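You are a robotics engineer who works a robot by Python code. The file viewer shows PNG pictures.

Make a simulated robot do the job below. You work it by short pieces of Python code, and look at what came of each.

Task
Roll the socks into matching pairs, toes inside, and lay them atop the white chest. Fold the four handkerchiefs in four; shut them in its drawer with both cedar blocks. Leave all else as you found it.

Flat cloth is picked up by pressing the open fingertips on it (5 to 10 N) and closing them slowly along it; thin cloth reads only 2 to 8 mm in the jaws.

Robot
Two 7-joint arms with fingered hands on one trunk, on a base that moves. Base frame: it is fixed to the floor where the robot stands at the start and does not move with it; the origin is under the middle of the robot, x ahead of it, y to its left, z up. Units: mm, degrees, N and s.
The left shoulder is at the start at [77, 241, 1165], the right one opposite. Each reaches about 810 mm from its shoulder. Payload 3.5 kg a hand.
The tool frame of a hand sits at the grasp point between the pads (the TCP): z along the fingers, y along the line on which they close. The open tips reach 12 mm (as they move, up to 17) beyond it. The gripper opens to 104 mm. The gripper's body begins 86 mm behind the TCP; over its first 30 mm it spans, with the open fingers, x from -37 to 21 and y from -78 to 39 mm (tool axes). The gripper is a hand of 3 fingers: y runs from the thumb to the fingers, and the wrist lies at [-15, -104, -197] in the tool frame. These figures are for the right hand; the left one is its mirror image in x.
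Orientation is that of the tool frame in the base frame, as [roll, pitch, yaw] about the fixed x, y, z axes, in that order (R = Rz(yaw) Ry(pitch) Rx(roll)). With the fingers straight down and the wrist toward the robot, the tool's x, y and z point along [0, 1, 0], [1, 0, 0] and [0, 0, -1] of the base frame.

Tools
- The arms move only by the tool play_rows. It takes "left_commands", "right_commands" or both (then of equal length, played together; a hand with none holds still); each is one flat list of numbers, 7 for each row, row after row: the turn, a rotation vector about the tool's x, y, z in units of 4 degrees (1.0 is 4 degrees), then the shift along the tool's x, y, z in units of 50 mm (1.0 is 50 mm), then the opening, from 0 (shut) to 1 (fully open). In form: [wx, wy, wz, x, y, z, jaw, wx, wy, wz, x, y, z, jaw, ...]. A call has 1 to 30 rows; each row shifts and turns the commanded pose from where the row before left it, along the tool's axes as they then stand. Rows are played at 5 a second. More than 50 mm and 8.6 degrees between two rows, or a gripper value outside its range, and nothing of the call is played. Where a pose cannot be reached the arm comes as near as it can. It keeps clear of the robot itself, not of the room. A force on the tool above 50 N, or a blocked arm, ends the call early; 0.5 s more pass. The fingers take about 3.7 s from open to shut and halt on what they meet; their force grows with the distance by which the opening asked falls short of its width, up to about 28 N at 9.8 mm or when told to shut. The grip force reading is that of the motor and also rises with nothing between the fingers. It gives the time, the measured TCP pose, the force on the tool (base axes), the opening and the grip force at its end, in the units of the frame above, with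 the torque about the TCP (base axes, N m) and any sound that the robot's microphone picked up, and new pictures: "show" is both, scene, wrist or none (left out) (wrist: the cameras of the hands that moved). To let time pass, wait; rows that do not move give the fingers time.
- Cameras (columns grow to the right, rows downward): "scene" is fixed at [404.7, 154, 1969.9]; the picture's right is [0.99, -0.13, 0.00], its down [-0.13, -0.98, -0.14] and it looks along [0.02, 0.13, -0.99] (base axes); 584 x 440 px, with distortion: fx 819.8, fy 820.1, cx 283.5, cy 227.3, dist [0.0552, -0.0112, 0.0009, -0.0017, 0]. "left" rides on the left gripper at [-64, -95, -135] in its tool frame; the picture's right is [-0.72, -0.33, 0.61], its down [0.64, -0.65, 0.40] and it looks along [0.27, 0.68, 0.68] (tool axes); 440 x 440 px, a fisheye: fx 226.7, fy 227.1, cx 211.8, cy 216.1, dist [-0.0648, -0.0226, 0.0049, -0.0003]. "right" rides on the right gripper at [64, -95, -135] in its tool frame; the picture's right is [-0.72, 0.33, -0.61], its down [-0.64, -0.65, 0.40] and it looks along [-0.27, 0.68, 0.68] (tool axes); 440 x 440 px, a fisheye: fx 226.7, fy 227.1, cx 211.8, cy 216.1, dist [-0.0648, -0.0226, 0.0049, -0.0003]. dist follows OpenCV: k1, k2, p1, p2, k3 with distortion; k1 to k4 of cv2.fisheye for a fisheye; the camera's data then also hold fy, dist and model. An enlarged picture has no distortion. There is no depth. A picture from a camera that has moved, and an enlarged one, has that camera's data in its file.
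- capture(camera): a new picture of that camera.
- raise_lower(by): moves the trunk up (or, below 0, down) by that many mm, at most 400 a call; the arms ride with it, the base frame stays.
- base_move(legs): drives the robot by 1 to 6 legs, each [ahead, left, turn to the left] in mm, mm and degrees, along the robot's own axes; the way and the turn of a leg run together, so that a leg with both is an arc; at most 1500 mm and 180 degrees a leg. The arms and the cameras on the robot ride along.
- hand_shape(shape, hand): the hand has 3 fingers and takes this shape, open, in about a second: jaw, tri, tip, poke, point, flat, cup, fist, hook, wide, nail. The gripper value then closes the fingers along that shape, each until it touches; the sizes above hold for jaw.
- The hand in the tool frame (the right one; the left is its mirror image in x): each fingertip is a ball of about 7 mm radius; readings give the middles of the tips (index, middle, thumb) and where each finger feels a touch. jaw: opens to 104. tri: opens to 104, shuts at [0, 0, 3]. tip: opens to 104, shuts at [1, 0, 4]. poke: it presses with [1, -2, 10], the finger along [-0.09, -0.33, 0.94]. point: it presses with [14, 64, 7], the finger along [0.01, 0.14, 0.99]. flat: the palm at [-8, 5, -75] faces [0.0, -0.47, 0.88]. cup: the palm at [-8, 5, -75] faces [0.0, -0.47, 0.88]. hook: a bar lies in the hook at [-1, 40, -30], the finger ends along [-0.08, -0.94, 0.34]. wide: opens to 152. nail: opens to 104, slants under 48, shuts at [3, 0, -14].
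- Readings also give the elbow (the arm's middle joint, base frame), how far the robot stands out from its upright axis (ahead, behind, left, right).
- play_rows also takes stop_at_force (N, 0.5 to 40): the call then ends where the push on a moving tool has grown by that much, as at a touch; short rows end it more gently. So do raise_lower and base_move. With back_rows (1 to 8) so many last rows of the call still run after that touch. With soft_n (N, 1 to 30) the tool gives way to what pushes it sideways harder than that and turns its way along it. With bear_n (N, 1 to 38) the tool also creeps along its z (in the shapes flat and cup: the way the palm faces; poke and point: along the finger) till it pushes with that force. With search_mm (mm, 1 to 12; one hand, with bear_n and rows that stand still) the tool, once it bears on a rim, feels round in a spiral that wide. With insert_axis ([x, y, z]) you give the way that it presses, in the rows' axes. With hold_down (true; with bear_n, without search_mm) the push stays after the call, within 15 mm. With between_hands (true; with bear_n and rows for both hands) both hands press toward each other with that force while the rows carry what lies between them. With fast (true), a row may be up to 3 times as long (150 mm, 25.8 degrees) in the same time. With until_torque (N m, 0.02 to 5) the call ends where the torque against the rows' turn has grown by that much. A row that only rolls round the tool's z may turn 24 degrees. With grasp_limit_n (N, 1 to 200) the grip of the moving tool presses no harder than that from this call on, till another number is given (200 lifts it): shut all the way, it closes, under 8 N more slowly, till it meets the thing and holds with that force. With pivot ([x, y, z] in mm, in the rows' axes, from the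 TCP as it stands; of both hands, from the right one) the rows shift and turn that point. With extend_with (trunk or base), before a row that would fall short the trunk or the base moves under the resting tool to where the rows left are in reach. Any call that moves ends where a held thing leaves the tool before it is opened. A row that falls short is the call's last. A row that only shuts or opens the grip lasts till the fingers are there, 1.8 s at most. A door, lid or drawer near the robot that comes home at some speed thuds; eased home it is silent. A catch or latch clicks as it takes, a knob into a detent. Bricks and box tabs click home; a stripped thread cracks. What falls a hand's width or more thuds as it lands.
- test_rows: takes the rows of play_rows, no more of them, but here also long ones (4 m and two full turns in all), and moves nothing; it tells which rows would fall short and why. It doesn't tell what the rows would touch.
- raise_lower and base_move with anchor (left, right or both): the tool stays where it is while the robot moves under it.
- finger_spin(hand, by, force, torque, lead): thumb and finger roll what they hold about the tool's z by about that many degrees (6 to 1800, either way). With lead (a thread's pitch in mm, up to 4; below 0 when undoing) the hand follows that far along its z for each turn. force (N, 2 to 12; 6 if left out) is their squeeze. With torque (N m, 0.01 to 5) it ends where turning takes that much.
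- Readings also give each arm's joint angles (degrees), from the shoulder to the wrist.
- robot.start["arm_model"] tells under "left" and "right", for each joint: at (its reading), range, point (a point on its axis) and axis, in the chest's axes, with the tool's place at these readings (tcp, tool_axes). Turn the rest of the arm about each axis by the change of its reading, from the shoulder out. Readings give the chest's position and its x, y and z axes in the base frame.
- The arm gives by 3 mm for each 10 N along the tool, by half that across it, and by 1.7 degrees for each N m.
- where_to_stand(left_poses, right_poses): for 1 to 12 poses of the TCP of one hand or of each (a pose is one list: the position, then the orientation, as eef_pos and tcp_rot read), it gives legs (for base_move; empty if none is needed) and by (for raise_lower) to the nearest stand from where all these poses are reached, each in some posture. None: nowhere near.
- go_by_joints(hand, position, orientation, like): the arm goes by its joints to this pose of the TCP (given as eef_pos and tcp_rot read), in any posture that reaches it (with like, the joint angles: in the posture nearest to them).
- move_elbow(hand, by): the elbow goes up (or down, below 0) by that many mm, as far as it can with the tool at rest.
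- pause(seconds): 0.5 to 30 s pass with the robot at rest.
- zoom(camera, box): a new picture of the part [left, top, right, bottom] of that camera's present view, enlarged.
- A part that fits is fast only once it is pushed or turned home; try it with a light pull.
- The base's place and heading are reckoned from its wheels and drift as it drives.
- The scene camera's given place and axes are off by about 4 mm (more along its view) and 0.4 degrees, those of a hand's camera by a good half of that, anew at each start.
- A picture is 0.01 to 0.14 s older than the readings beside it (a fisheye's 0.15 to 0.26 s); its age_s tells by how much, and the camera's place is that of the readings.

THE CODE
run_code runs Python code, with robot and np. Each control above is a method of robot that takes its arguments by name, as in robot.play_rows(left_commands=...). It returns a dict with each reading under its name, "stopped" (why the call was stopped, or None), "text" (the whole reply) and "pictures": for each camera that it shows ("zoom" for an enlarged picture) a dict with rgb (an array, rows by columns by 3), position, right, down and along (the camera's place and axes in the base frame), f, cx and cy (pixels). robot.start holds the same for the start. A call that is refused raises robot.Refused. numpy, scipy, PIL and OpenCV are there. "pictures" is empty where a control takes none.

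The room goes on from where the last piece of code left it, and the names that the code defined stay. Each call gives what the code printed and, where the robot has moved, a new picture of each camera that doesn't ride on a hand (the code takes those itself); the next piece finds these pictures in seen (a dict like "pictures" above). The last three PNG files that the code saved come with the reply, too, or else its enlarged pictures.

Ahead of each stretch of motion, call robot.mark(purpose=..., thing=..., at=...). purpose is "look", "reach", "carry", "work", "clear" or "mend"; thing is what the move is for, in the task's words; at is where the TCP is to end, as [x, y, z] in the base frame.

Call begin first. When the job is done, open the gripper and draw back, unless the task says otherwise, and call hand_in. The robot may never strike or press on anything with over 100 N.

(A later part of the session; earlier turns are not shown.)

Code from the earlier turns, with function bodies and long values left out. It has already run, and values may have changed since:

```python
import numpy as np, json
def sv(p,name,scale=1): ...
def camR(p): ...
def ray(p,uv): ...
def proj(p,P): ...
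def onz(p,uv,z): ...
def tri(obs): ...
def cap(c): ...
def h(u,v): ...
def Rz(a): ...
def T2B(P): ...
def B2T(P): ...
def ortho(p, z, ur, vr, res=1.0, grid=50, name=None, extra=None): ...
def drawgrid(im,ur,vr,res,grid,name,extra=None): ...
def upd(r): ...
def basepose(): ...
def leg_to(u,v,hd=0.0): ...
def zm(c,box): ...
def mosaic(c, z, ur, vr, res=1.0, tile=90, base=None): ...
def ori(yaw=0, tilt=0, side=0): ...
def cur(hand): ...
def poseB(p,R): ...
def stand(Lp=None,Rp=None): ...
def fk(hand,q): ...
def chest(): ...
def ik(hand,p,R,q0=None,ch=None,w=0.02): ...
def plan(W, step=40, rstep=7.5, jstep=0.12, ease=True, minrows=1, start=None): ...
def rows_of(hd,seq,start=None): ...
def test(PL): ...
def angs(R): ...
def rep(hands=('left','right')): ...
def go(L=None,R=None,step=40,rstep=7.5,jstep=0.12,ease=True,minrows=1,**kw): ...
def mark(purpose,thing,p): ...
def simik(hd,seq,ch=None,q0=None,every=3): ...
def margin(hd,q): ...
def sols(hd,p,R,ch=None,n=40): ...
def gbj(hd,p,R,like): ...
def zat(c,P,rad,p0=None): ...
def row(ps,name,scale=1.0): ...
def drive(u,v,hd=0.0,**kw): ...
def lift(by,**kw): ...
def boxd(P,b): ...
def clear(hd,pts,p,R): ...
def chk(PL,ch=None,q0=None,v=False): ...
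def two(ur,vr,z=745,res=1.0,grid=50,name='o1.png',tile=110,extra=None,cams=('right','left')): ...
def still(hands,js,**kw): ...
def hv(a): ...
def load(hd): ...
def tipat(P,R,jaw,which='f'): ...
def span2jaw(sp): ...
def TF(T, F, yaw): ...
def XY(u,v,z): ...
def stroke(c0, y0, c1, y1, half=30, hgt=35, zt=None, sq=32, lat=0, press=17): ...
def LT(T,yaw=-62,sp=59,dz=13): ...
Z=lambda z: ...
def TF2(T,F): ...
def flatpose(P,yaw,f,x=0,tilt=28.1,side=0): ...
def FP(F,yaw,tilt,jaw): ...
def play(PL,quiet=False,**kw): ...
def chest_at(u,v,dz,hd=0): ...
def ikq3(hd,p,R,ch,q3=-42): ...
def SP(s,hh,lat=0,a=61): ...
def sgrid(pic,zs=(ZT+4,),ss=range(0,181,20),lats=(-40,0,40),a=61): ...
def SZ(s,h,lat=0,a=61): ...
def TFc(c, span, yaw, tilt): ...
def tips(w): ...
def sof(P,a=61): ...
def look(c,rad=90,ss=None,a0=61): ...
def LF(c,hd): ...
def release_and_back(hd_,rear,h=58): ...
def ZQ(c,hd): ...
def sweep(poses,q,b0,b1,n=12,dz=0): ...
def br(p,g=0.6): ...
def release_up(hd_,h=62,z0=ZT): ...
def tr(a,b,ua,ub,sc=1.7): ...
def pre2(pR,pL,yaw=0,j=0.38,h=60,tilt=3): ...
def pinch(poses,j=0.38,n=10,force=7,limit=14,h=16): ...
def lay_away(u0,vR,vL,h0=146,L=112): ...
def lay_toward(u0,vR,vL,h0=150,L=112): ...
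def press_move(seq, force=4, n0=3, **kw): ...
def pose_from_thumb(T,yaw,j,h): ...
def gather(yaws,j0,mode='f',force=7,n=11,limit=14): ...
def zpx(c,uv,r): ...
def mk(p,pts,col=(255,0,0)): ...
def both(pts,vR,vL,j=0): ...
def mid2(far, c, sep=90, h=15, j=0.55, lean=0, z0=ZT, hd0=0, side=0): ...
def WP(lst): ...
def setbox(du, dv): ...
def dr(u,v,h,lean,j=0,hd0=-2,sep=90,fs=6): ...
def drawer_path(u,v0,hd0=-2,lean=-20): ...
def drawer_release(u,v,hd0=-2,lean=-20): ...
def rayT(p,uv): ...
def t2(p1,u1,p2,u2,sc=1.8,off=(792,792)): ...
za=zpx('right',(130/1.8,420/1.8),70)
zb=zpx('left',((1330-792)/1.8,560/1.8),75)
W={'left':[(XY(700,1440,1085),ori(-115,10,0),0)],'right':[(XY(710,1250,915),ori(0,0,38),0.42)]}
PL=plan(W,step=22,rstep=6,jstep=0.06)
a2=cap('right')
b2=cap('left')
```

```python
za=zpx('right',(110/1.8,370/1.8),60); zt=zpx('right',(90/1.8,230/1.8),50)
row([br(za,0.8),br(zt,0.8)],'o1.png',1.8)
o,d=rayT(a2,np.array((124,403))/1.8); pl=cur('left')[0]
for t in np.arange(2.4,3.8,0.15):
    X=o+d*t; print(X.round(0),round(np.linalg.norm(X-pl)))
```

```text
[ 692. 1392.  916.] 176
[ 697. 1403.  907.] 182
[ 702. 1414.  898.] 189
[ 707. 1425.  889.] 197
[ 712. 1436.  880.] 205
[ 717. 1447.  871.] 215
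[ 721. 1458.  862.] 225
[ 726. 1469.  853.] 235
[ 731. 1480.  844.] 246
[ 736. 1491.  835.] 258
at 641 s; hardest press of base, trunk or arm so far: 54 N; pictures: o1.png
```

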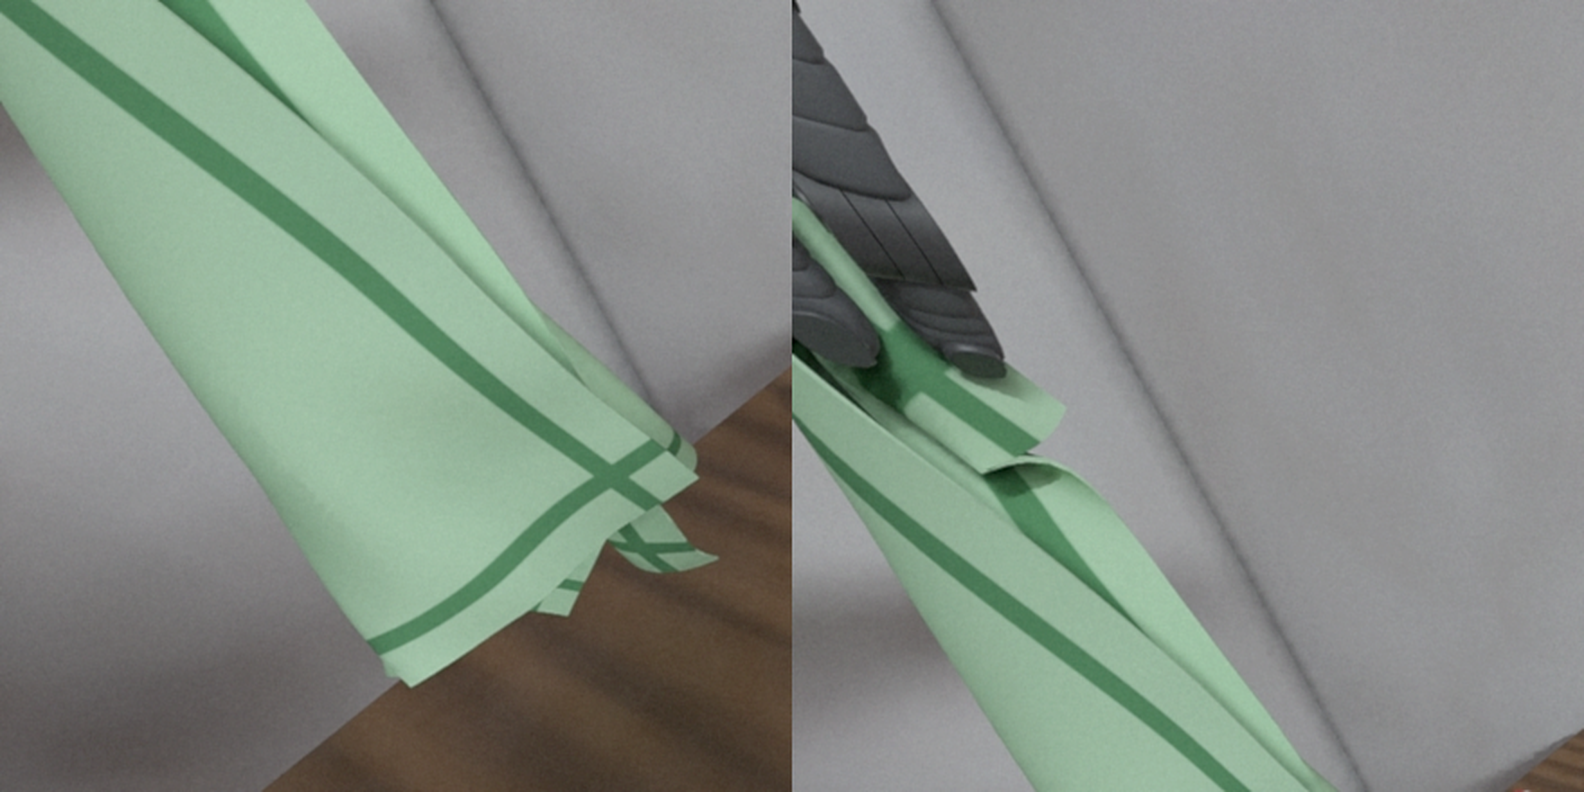

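```python
W={'left':[(XY(625,1390,1085),ori(-130,8,0),0)],'right':[(XY(690,1275,895),ori(42,0,46),0.42)]}
PL=plan(W,step=18,rstep=5,jstep=0.06); q=chk(PL); print(test(PL).split('\n')[0])
PL2=plan({'right':[(XY(690,1345,878),ori(55,0,52),0.42),(XY(639,1388,875),ori(55,0,52),0.42)]},start={'right':PL['right'][-1]}); chk(PL2,q0=q)
```

```text
left rows 10 ikerr 0.0 jmargin 25 clear ('fore2-wall', 362, 0) q [101.  27. -74.  81. 131. -89. -65.] elb [ 559. 1694. 1184.]
right rows 10 ikerr 0.0 jmargin 37 clear ('hand-table', 174, 9) q [ 66.  31. -61.  72. 111. -63.  -9.] elb [ 460.  975. 1030.]
every row is in reach
right rows 5 ikerr 0.0 jmargin 33 clear ('hand-table', 147, 3) q [ 65.  15. -64.  65. 112. -66. -12.] elb [ 483. 1052. 1008.]
at 641 s; hardest press of base, trunk or arm so far: 54 N; pictures: scene
```

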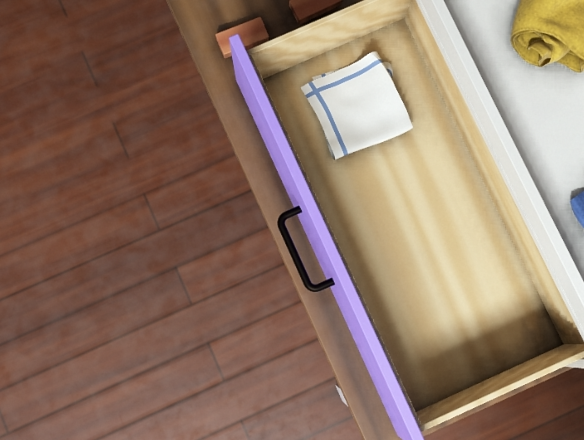

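```python
mark('reach','green handkerchief',XY(640,1388,875))
play(PL)
upd(robot.pause(seconds=2.0))
a2=cap('right'); z1=zat('right',XY(625,1390,870),80); row([br(a2,0.8),br(z1,0.8)],'o1.png',1.8)
```

```text
left p [ 625.5 1389.1 1084.7] yaw/tilt/side [-130.     7.9    0.1] F [-0.3  0.2 -0.1] w 3.8 grip 14.4 tips [[-7.0, 6.7, 3.7], [11.4, 7.0, 1.5], [1.5, -2.4, 1.4]] q [101.4, 26.5, -74.3, 81.2, 131.3, -89.0, -64.8] elb [ 558. 1694. 1185.]
right p [ 690.1 1275.5  895.4] yaw/tilt/side [41.9  0.1 46.1] F [ 0.3 -1.9 -1.4] w 44.1 grip 0.1 tips [[5.8, 28.6, 4.6], [-10.8, 29.7, 4.5], [-0.2, -30.6, 2.6]] q [67.7, 31.8, -63.7, 73.0, 113.3, -60.9, -8.9] elb [ 462.  971. 1036.]
t 643.0 stopped None []
at 645 s; hardest press of base, trunk or arm so far: 54 N; pictures: scene, o1.png
```

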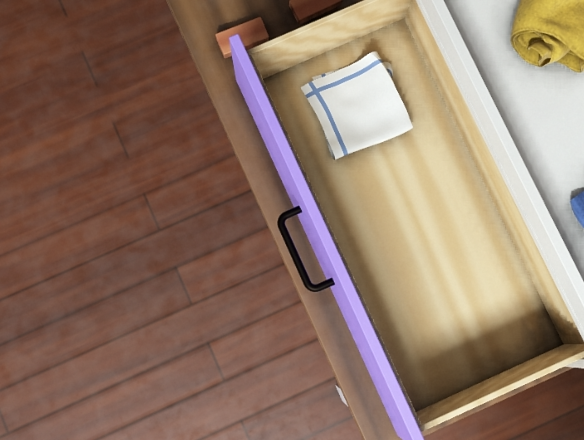

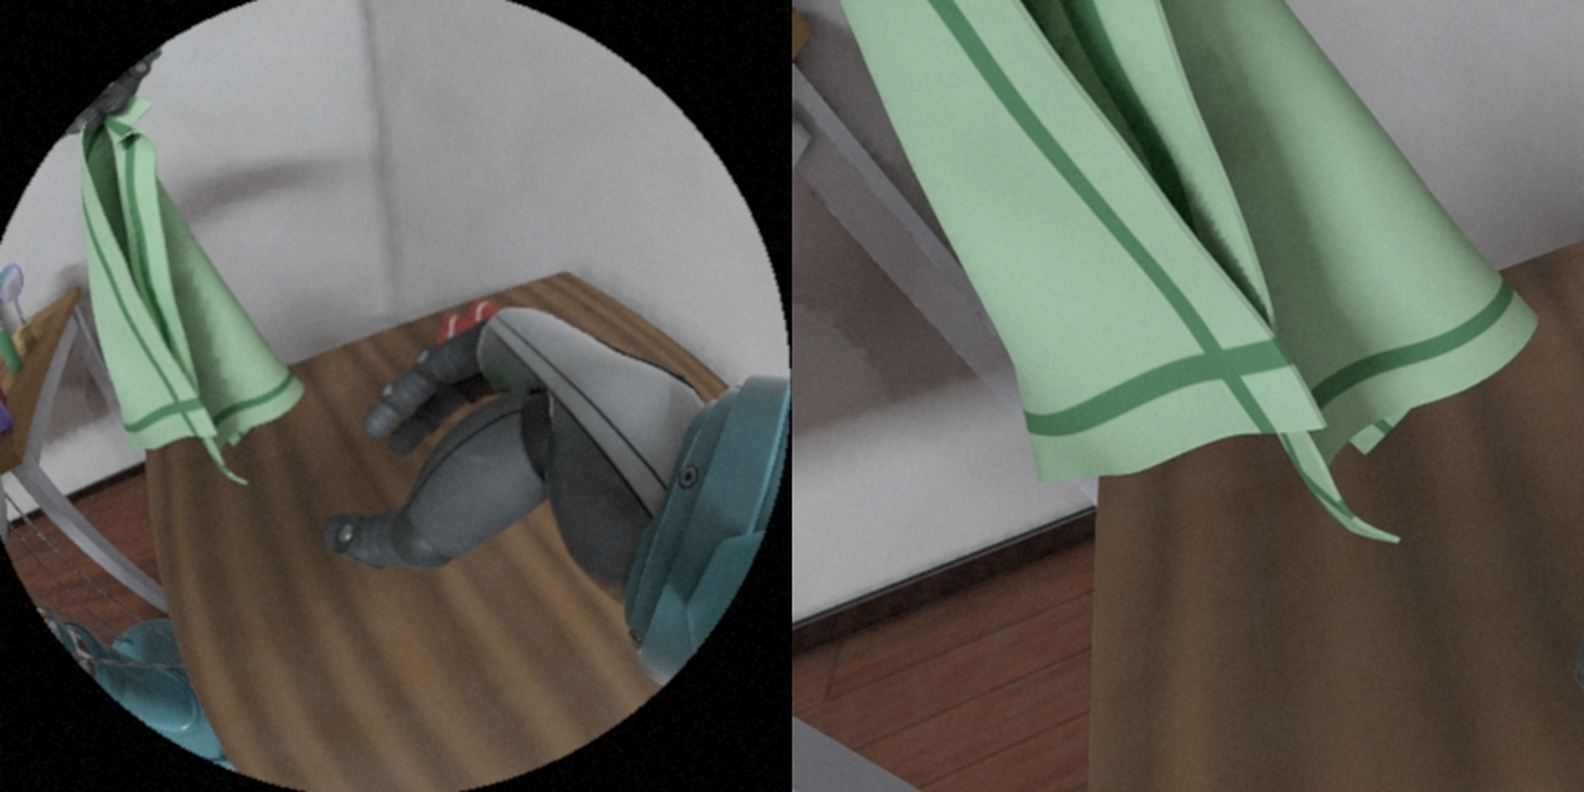

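```python
def rayx(p,uv,M=None):
    o,d=rayT(p,uv); d=d/np.linalg.norm(d)
    if M is not None: o=M[0]@(o-M[1])+M[2]; d=M[0]@d
    return o,d
def meet(rs):
    A=np.zeros((3,3)); b=np.zeros(3)
    for o,d in rs: Mx=np.eye(3)-np.outer(d,d); A+=Mx; b+=Mx@o
    X=np.linalg.solve(A,b); return X.round(0),[round(float(np.linalg.norm((np.eye(3)-np.outer(d,d))@(X-o))),1) for o,d in rs]
M=(Rz(np.radians(-14.8)),XY(699.9,1439.9,1085.5),XY(625.5,1389.1,1084.7))
for nm,u0,u1 in (('A tip',(698,478),(1325,428)),('A cross',(610,477),(1222,362)),('A hem far',(412,686),(1040,481)),('B tip',(718,558),(1398,540)),('B cross',(648,552),(1335,508)),('C tip',(570,615),(1367,452)),('cone',(697,460),(1537,320))):
    X,e=meet([rayx(za,np.array(u0)/1.8,M),rayx(z1,(np.array(u1)-[792,0])/1.8)]); print(nm,X,e,round(np.linalg.norm(X-M[2])))
```

```text
A tip [ 632. 1335.  893.] [1.6, 1.6] 199
A cross [ 618. 1356.  906.] [1.2, 1.2] 182
A hem far [ 554. 1406.  859.] [1.9, 1.9] 237
B tip [ 632. 1348.  836.] [0.9, 0.9] 252
B cross [ 622. 1365.  848.] [4.4, 4.4] 238
C tip [ 626. 1446.  779.] [0.7, 0.7] 311
cone [ 692. 1390.  845.] [8.0, 8.0] 249
at 645 s; hardest press of base, trunk or arm so far: 54 N; pictures: none, as the robot has not moved
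```

```python
R=ori(45,0,50)
PL=plan({'right':[(XY(655,1305,908),R,0.3)]},step=16,rstep=5,jstep=0.06); chk(PL)
play(PL)
a3=cap('right'); z2=zat('right',XY(620,1355,890),60); row([br(a3,0.8),br(z2,0.8)],'o1.png',1.8)
```

```text
right rows 4 ikerr 0.0 jmargin 49 clear ('hand-table', 176, 0) q [ 66.  32. -64.  80. 115. -60.  -5.] elb [ 457.  970. 1030.]
right p [ 655.1 1305.   907.4] yaw/tilt/side [44.6 -0.6 49.8] F [ 0.3 -1.9 -2. ] w 32.2 grip 0.0 tips [[6.3, 20.9, 3.7], [-10.6, 22.8, 3.9], [0.4, -23.2, 2.9]] q [67.0, 32.1, -65.7, 79.5, 115.3, -59.7, -5.0] elb [ 459.  970. 1035.]
t 647.0 stopped None []
at 647 s; hardest press of base, trunk or arm so far: 54 N; pictures: scene, o1.png
```

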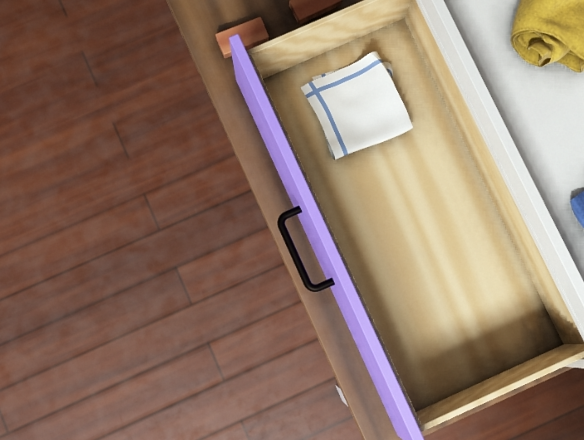

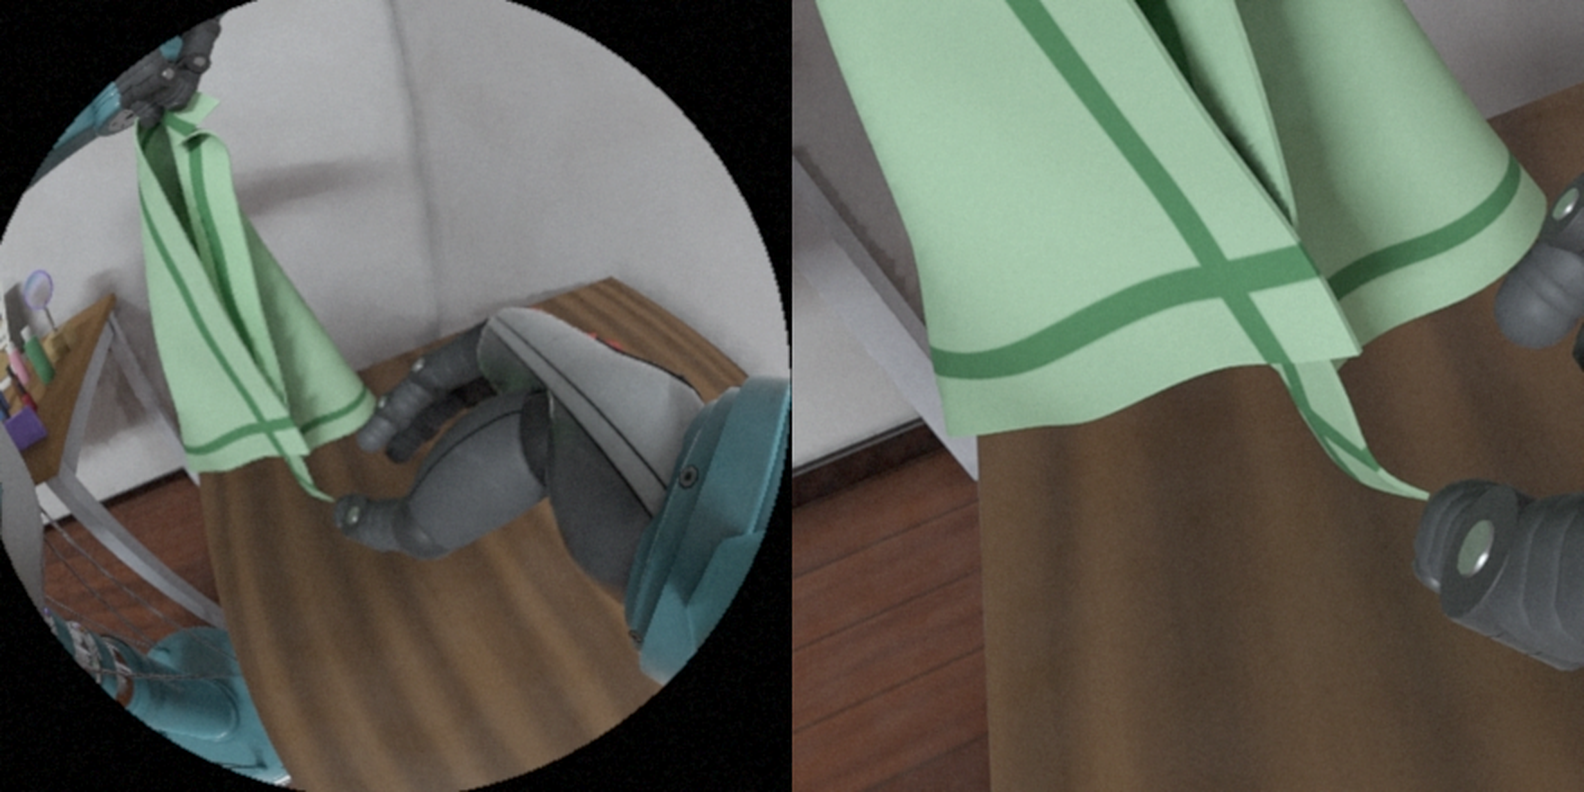

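```python
for nm,u1,u2 in (('A tip',(1325,428),(1361,353)),('A cross',(1222,362),(1225,276)),('A hem',(1040,481),(952,435)),('B tip',(1398,540),(1432,497)),('s1',(1282,351),(1308,258)),('s2',(1272,432),(1272,362))):
    X,e=meet([rayx(z1,(np.array(u1)-[792,0])/1.8),rayx(z2,(np.array(u2)-[792,0])/1.8)]); print(nm,X,e,round(np.linalg.norm(X-M[2])))
print(B2T(z1['position']).round(0),B2T(z2['position']).round(0))
# scale check: stripe end to tip
o,d=rayx(z2,(np.array((1225,276))-[792,0])/1.8); print(d)
b3=cap('left'); row([br(b3,0.7)],'o1.png',2)
```

```text
A tip [ 635. 1326.  906.] [2.4, 2.4] 190
A cross [ 621. 1347.  915.] [1.6, 1.6] 175
A hem [ 552. 1407.  855.] [0.7, 0.7] 242
B tip [ 637. 1325.  866.] [2.2, 2.2] 228
s1 [ 634. 1336.  920.] [2.0, 2.0] 173
s2 [ 621. 1350.  889.] [1.6, 1.6] 200
[ 654. 1174. 1036.] [ 633. 1196. 1044.]
[-0.05  0.76 -0.65]
at 647 s; hardest press of base, trunk or arm so far: 54 N; pictures: o1.png
```

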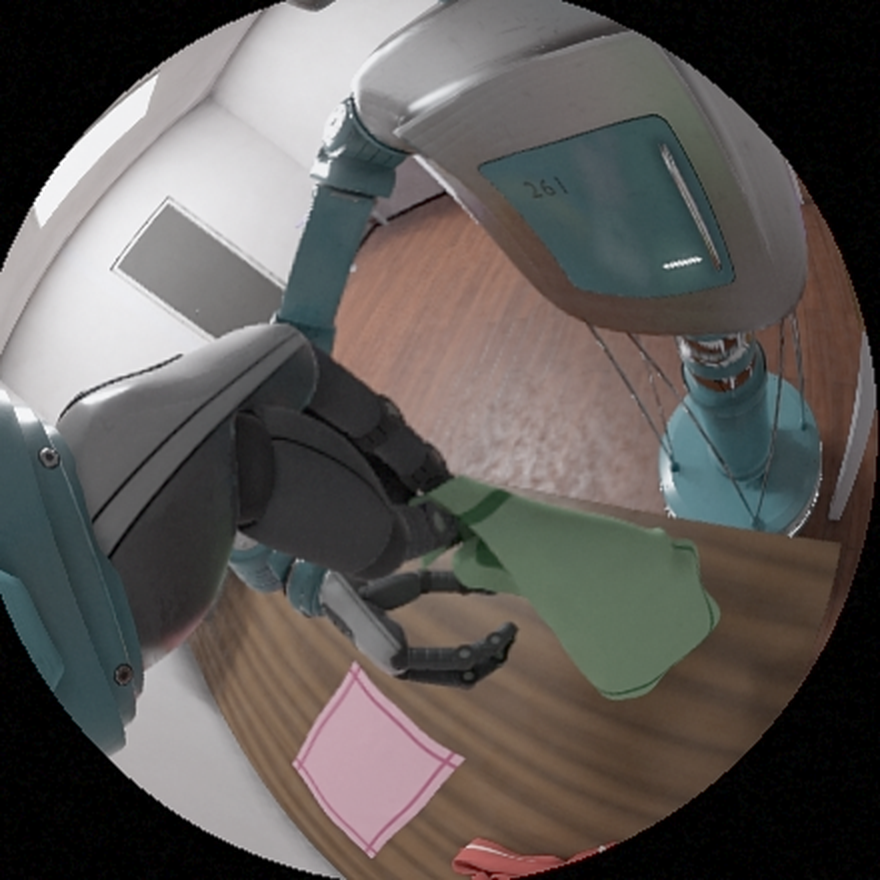

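```python
R=ori(45,0,50)
PL=plan({'right':[(XY(627,1333,904),R,0.28),(XY(610,1346,908),R,0.27)]},step=11,rstep=5,jstep=0.06); chk(PL)
mark('reach','green handkerchief',XY(610,1346,908))
play(PL)
a3=cap('right'); z3=zat('right',XY(615,1350,915),55); row([br(a3,0.8),br(z3,0.8)],'o1.png',1.8)
```

```text
right rows 7 ikerr 0.0 jmargin 49 clear ('hand-table', 178, 3) q [ 65.  34. -69.  93. 109. -51.   6.] elb [ 450.  963. 1028.]
right p [ 610.1 1346.1  907.7] yaw/tilt/side [45.1  0.  49.9] F [ 0.2 -1.7 -1.7] w 30.1 grip 0.1 tips [[6.3, 20.9, 3.7], [-10.8, 20.6, 3.4], [-0.5, -22.2, 3.2]] q [64.7, 33.7, -68.5, 93.1, 108.4, -51.2, 5.6] elb [ 449.  964. 1026.]
t 649.0 stopped None []
at 649 s; hardest press of base, trunk or arm so far: 54 N; pictures: scene, o1.png
```

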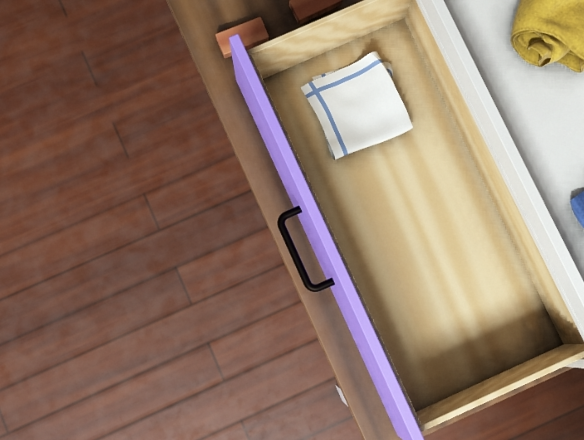

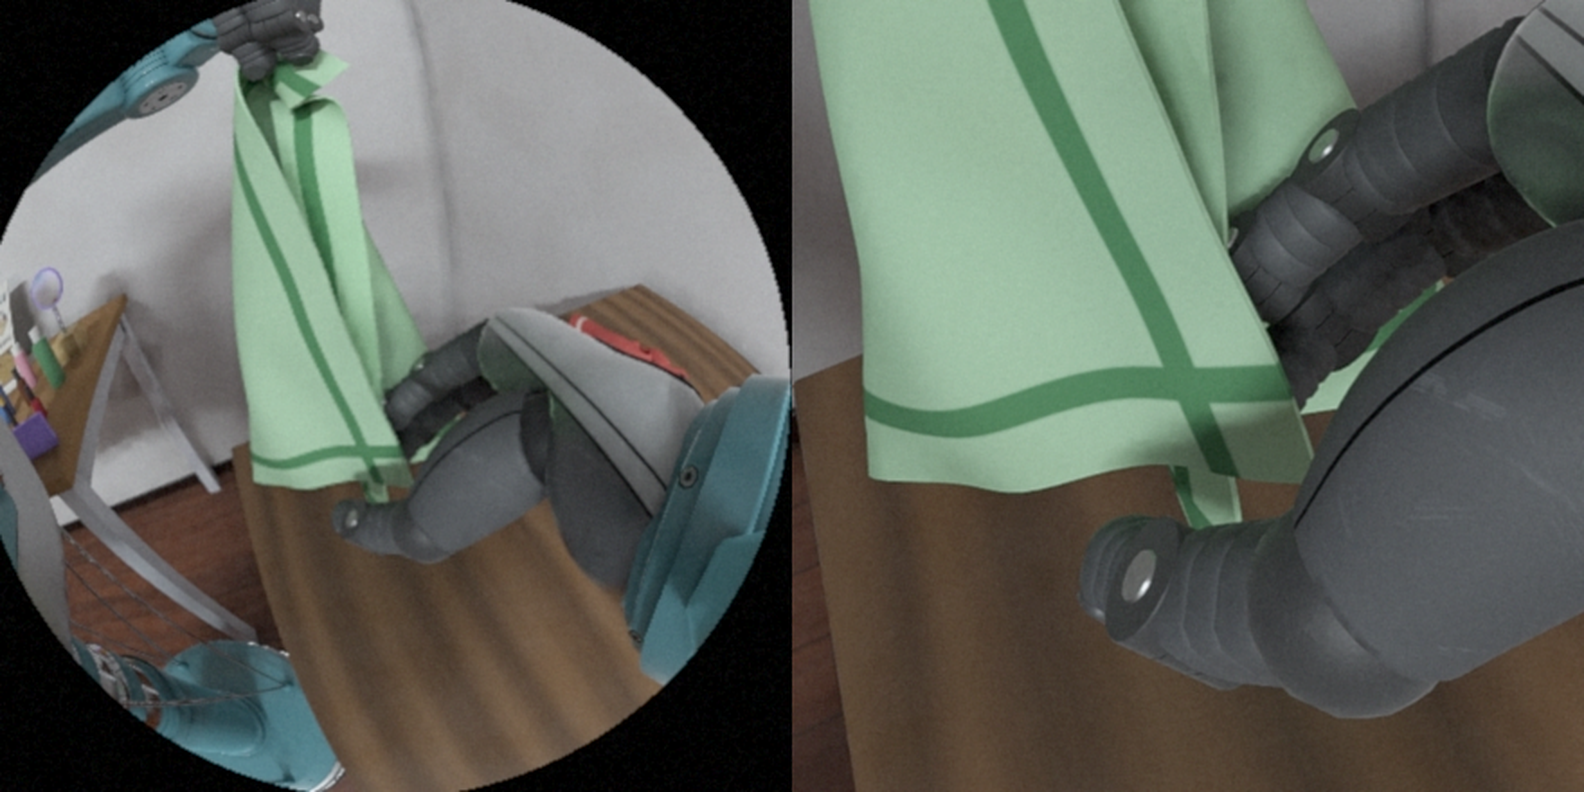

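```python
p,Rr=cur('right')
for nm,u2,u3 in (('A cross',(1225,276),(1183,383)),('A hem',(952,435),(870,477)),('s1',(1308,258),(1288,385)),('s2',(1272,362),(1222,473))):
    X,e=meet([rayx(z2,(np.array(u2)-[792,0])/1.8),rayx(z3,(np.array(u3)-[792,0])/1.8)]); print(nm,X,e,(Rr.T@(X-p)).round(0))
for y in (0,8,14,21):
    print(y,(proj(z3,T2B(p+Rr@np.array([-2,y,4])))[0]*1.8+[792,0]).round(0))
```

```text
A cross [ 618. 1371.  893.] [3.0, 3.0] [-4. 23. 19.]
A hem [ 550. 1415.  851.] [3.1, 3.1] [ 15.   6. 106.]
s1 [ 633. 1352.  904.] [4.3, 4.3] [-11.  20.  -7.]
s2 [ 619. 1362.  876.] [3.4, 3.4] [-21.  18.  24.]
0 [1180.  441.]
8 [1197.  403.]
14 [1209.  376.]
21 [1222.  345.]
at 649 s; hardest press of base, trunk or arm so far: 54 N; pictures: none, as the robot has not moved
```

```python
p,Rr=cur('right'); R=ori(45,0,50)
seq=[(p+Rr@np.array([0,-y,-z]),R,j) for y,z,j in ((2,0.5,0.21),(4,1,0.15),(5,1,0.09),(5,1,0.03),(5,1,0),(5,1,0),(5,1,0))]
p2=seq[-1][0]
seq+=plan({'right':[(p2+XY(-5,-40,15),ori(40,0,45),0)]},step=12,start={'right':seq[-1]})['right']
play({'right':seq},grasp_limit_n=14)
a3=cap('right'); z3=zat('right',cur('right')[0]+XY(0,20,10),70); row([br(a3,0.8),br(z3,0.8)],'o1.png',1.8)
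```

```text
right p [ 601.5 1301.9  923.8] yaw/tilt/side [40.   0.3 45.1] F [ 0.5 -1.5 -1.8] w 3.1 grip 13.3 tips [[6.0, 5.2, 3.5], [-11.1, 7.6, 3.1], [-0.4, -9.4, 1.5]] q [66.9, 44.7, -69.6, 105.0, 103.6, -47.0, 13.7] elb [ 423.  918. 1051.]
t 653.4 stopped None []
at 654 s; hardest press of base, trunk or arm so far: 54 N; pictures: scene, o1.png
```

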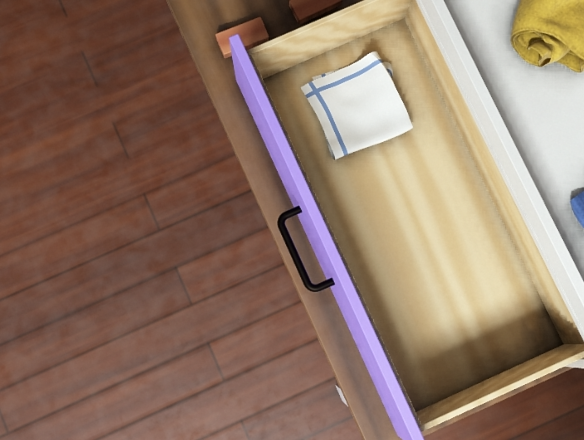

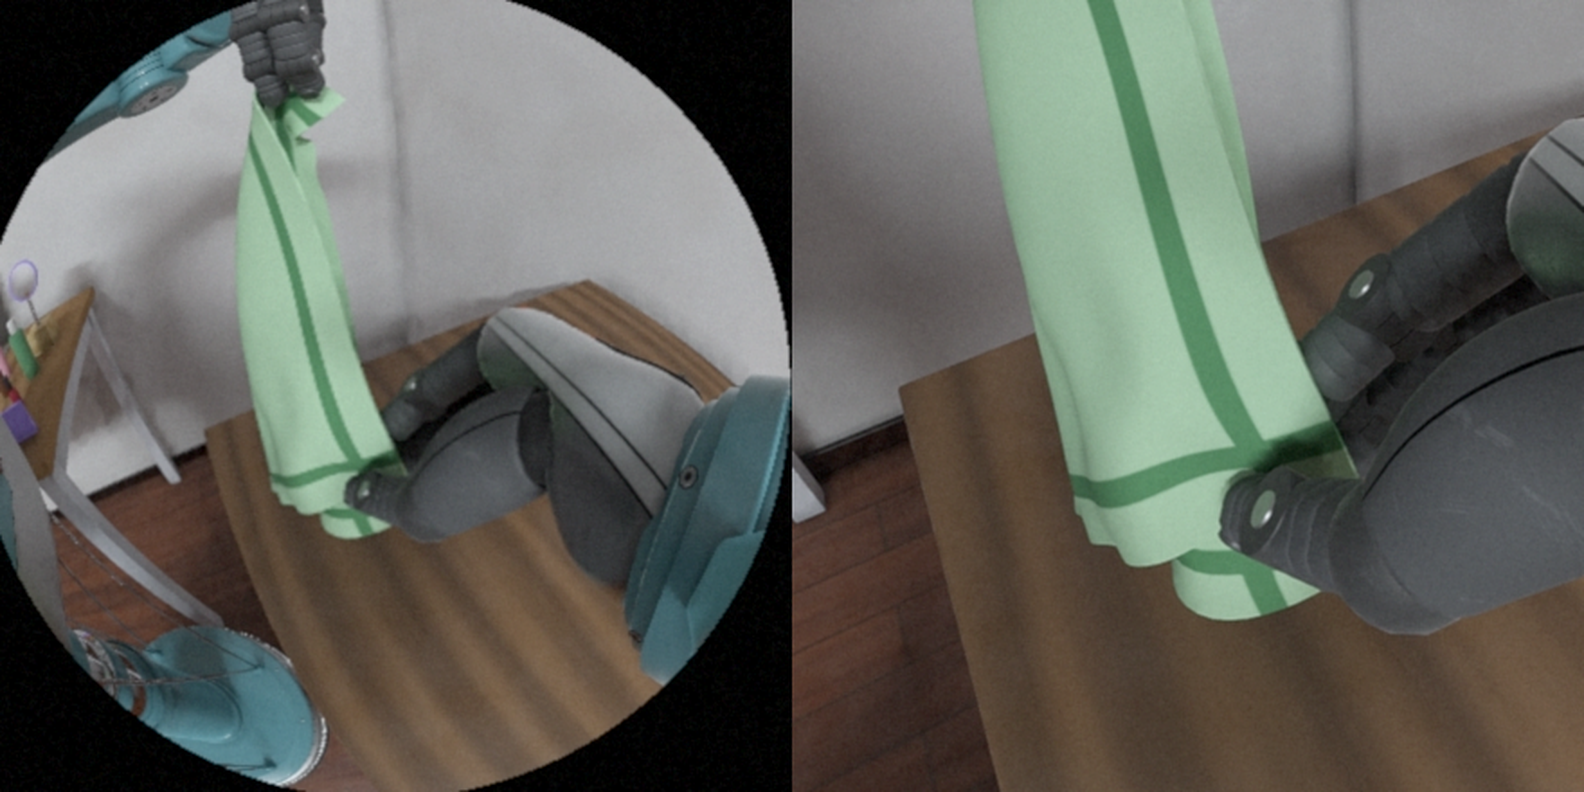

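```python
upd(robot.pause(seconds=1.0))
b3=cap('left'); z3=zat('left',cur('right')[0]+XY(0,20,0),70); z4=zat('right',cur('right')[0]+XY(0,20,-10),60); row([br(z4,0.8),br(z3,0.7)],'o1.png',1.8)
```

```text
at 657 s; hardest press of base, trunk or arm so far: 54 N; pictures: scene, o1.png
```

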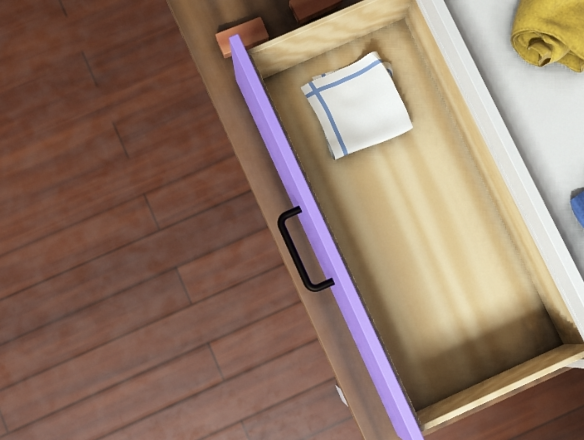

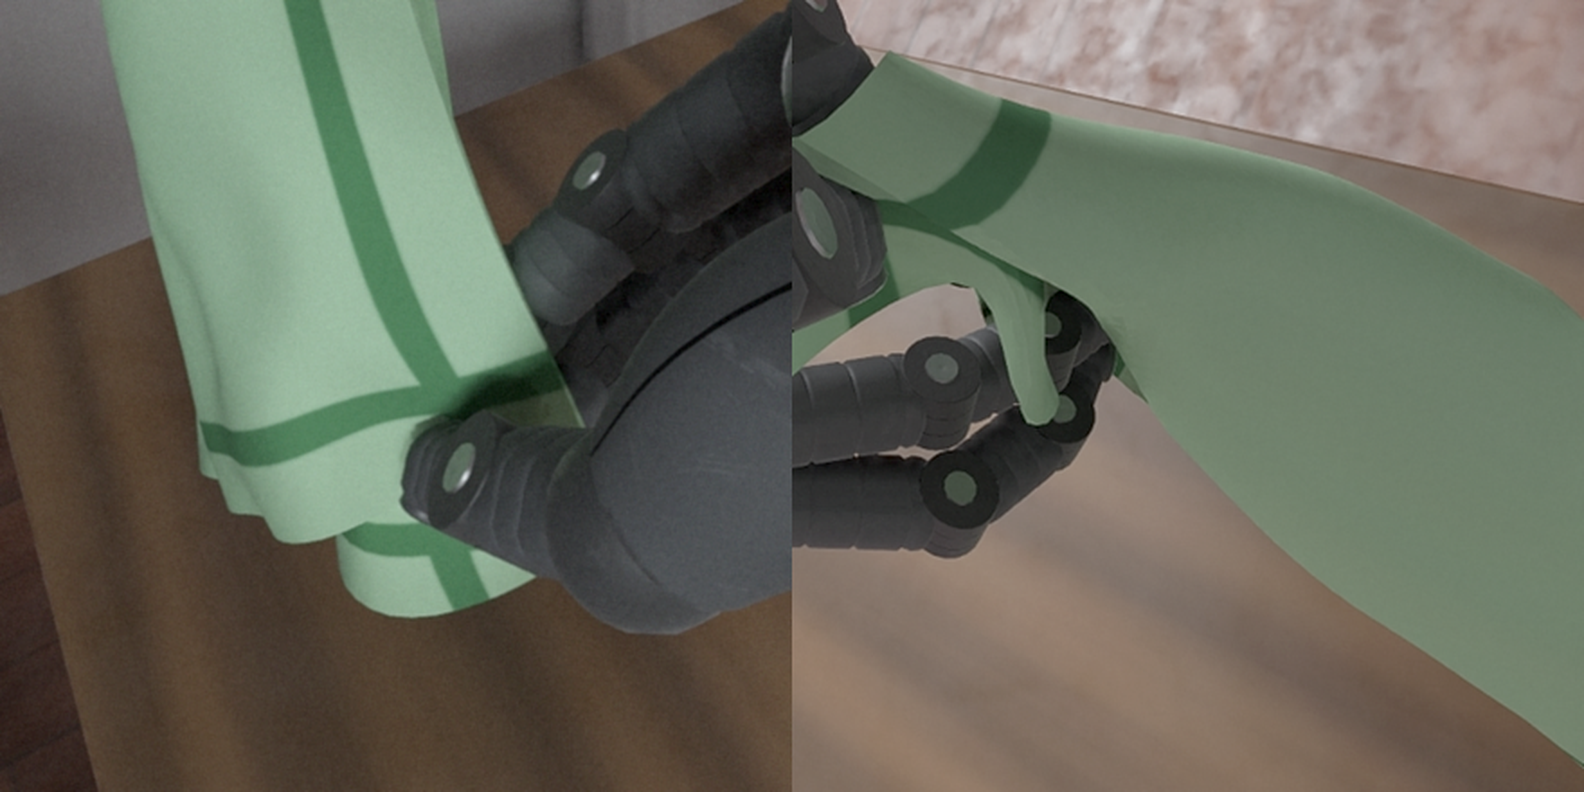

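```python
W={'left':[(XY(630,1420,1065),ori(-85,9,0),0),(XY(635,1445,1030),ori(-45,10,0),0)],
   'right':[(XY(615,1285,955),ori(38,3,28),0),(XY(632,1272,1000),ori(32,10,8),0)]}
PL=plan(W,step=18,rstep=6); chk(PL); t=test(PL).split('\n')[0]; print(t)
print([round(np.linalg.norm(a[0]-b[0])) for a,b in zip(PL['left'],PL['right'])])
if t.startswith('every'):
    mark('work','green handkerchief',XY(632,1272,1000)); play(PL)
    a2=cap('right'); b2=cap('left'); row([br(a2,0.8),br(b2,0.8)],'o1.png',1.8)
```

```text
left rows 17 ikerr 0.0 jmargin 11 clear ('hand-table', 334, 16) q [104.  56. -86. 133.  66. -57.  45.] elb [ 479. 1823. 1185.]
right rows 17 ikerr 0.0 jmargin 15 clear ('hand-table', 207, 0) q [ 84.  47. -72. 129.  57. -64.  51.] elb [ 441.  909. 1117.]
every row is in reach
[185, 184, 183, 182, 180, 179, 177, 176, 175, 174, 173, 172, 172, 172, 173, 174, 176]
left p [ 633.8 1445.4 1030.3] yaw/tilt/side [-44.8  10.   -0.2] F [-0.2  0.1  0.1] w 1.0 grip 13.8 tips [[-5.8, 7.9, 3.7], [11.2, 7.3, 2.9], [1.1, -3.5, 1.0]] q [105.4, 55.9, -88.0, 132.8, 66.1, -56.3, 45.6] elb [ 477. 1824. 1189.]
right p [ 632.3 1272.   999.8] yaw/tilt/side [32.   9.9  8.1] F [ 0.5  0.2 -0.7] w 3.1 grip 14.2 tips [[5.6, 4.6, 4.2], [-11.0, 6.6, 4.1], [-0.4, -9.4, 1.5]] q [84.1, 46.6, -71.9, 128.3, 57.3, -63.8, 51.0] elb [ 442.  908. 1117.]
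t 663.2 stopped None []
at 663 s; hardest press of base, trunk or arm so far: 54 N; pictures: scene, o1.png
```

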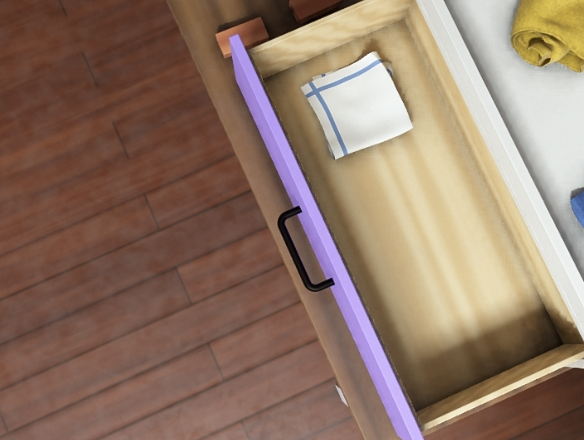

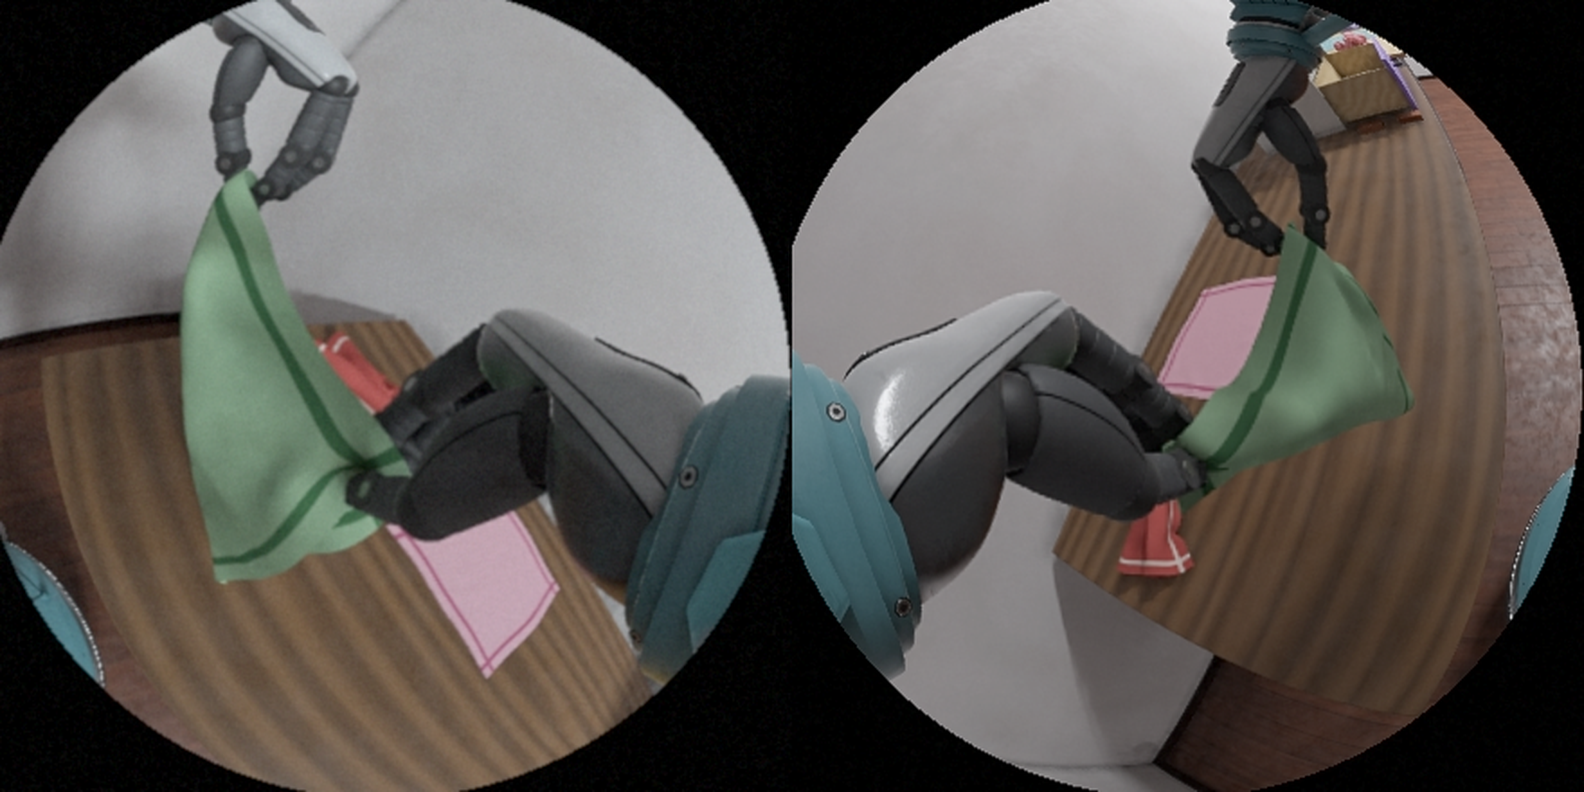

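```python
z4=zat('right',cur('left')[0],55); z3=zat('left',cur('right')[0],55); row([br(z4,0.7),br(z3,0.55)],'o1.png',1.8)
z5=zat('right',cur('right')[0],50); z6=zat('left',cur('left')[0],45); row([br(z5,0.7),br(z6,0.55)],'o2.png',1.8)
```

```text
at 667 s; hardest press of base, trunk or arm so far: 54 N; pictures: o1.png, o2.png
```

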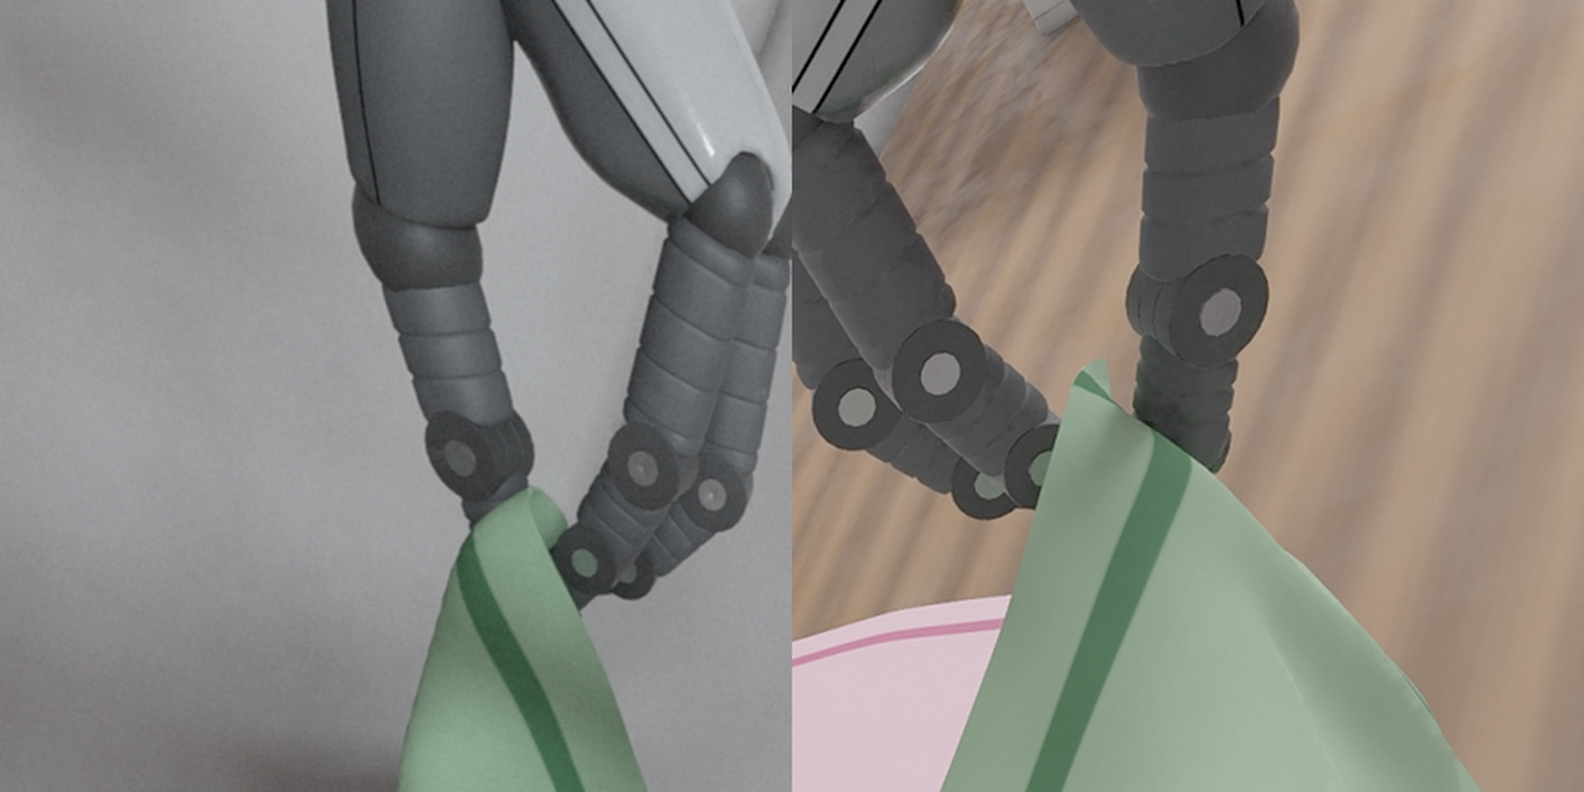

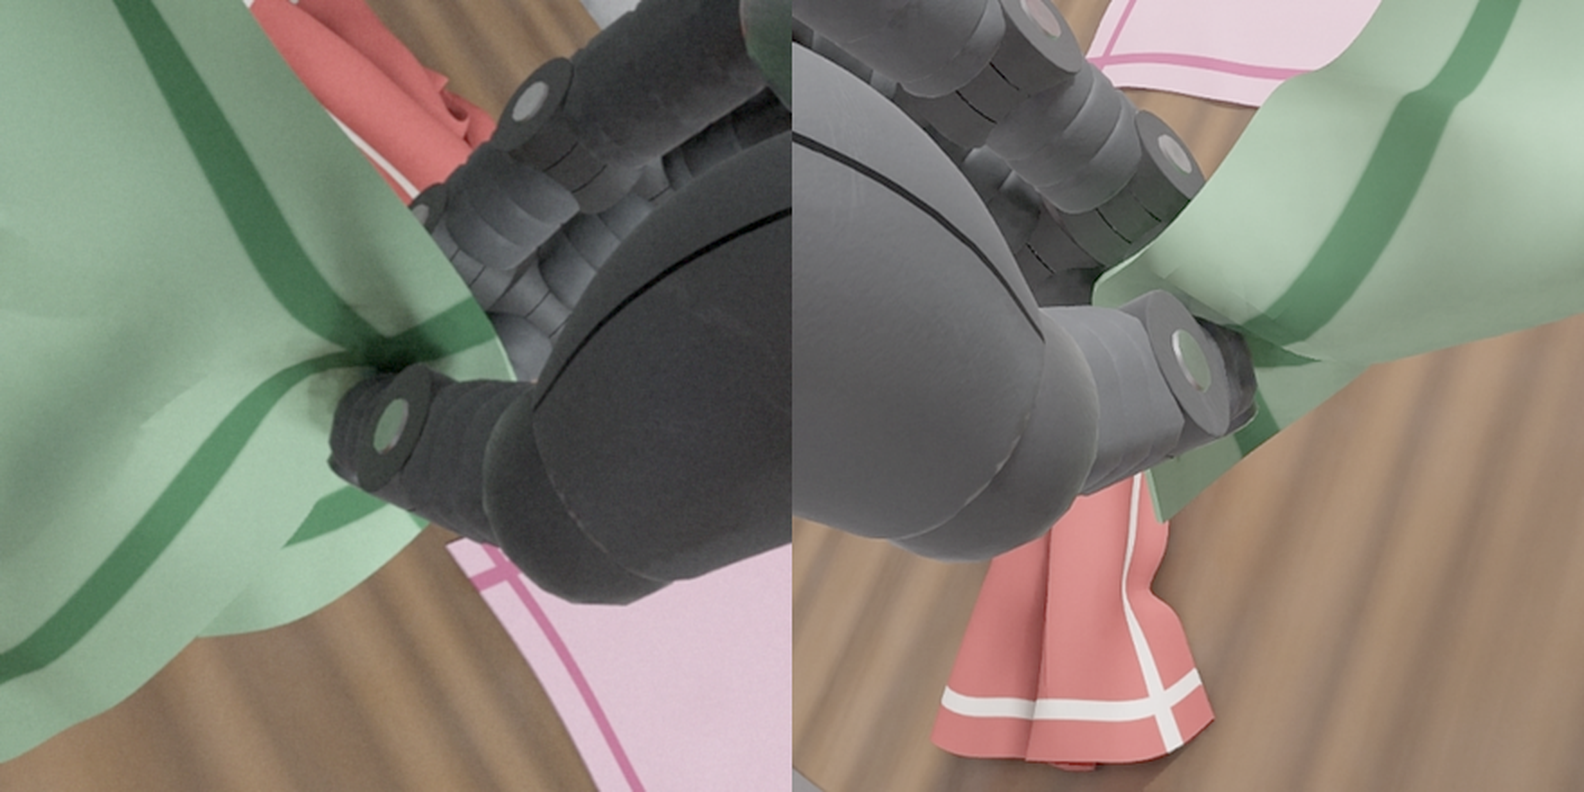

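```python
mark('mend','green handkerchief',XY(632,1236,1020))
p,Rr=cur('right')
seq=[(p,Rr,0)]*2+plan({'right':[(XY(632,1236,1018),ori(28,10,0),0)]},step=5,ease=False)['right']
r=play({'right':seq},grasp_limit_n=3,stop_at_force=7)
print(np.linalg.norm(cur('left')[0]-cur('right')[0]))
a2=cap('right'); b2=cap('left'); row([br(a2,0.8),br(b2,0.8)],'o1.png',1.8)
```

```text
right p [ 630.9 1236.6 1018.3] yaw/tilt/side [28.3 10.1  0.3] F [0.6 3.5 0. ] w 1.8 grip 2.6 tips [[6.1, 7.3, 3.7], [-11.3, 6.7, 4.2], [0.6, -9.5, 2.8]] q [89.0, 49.9, -72.5, 132.8, 55.6, -70.7, 52.5] elb [ 433.  896. 1138.]
t 669.2 stopped None []
208.17101143050647
at 669 s; hardest press of base, trunk or arm so far: 54 N; pictures: scene, o1.png
```

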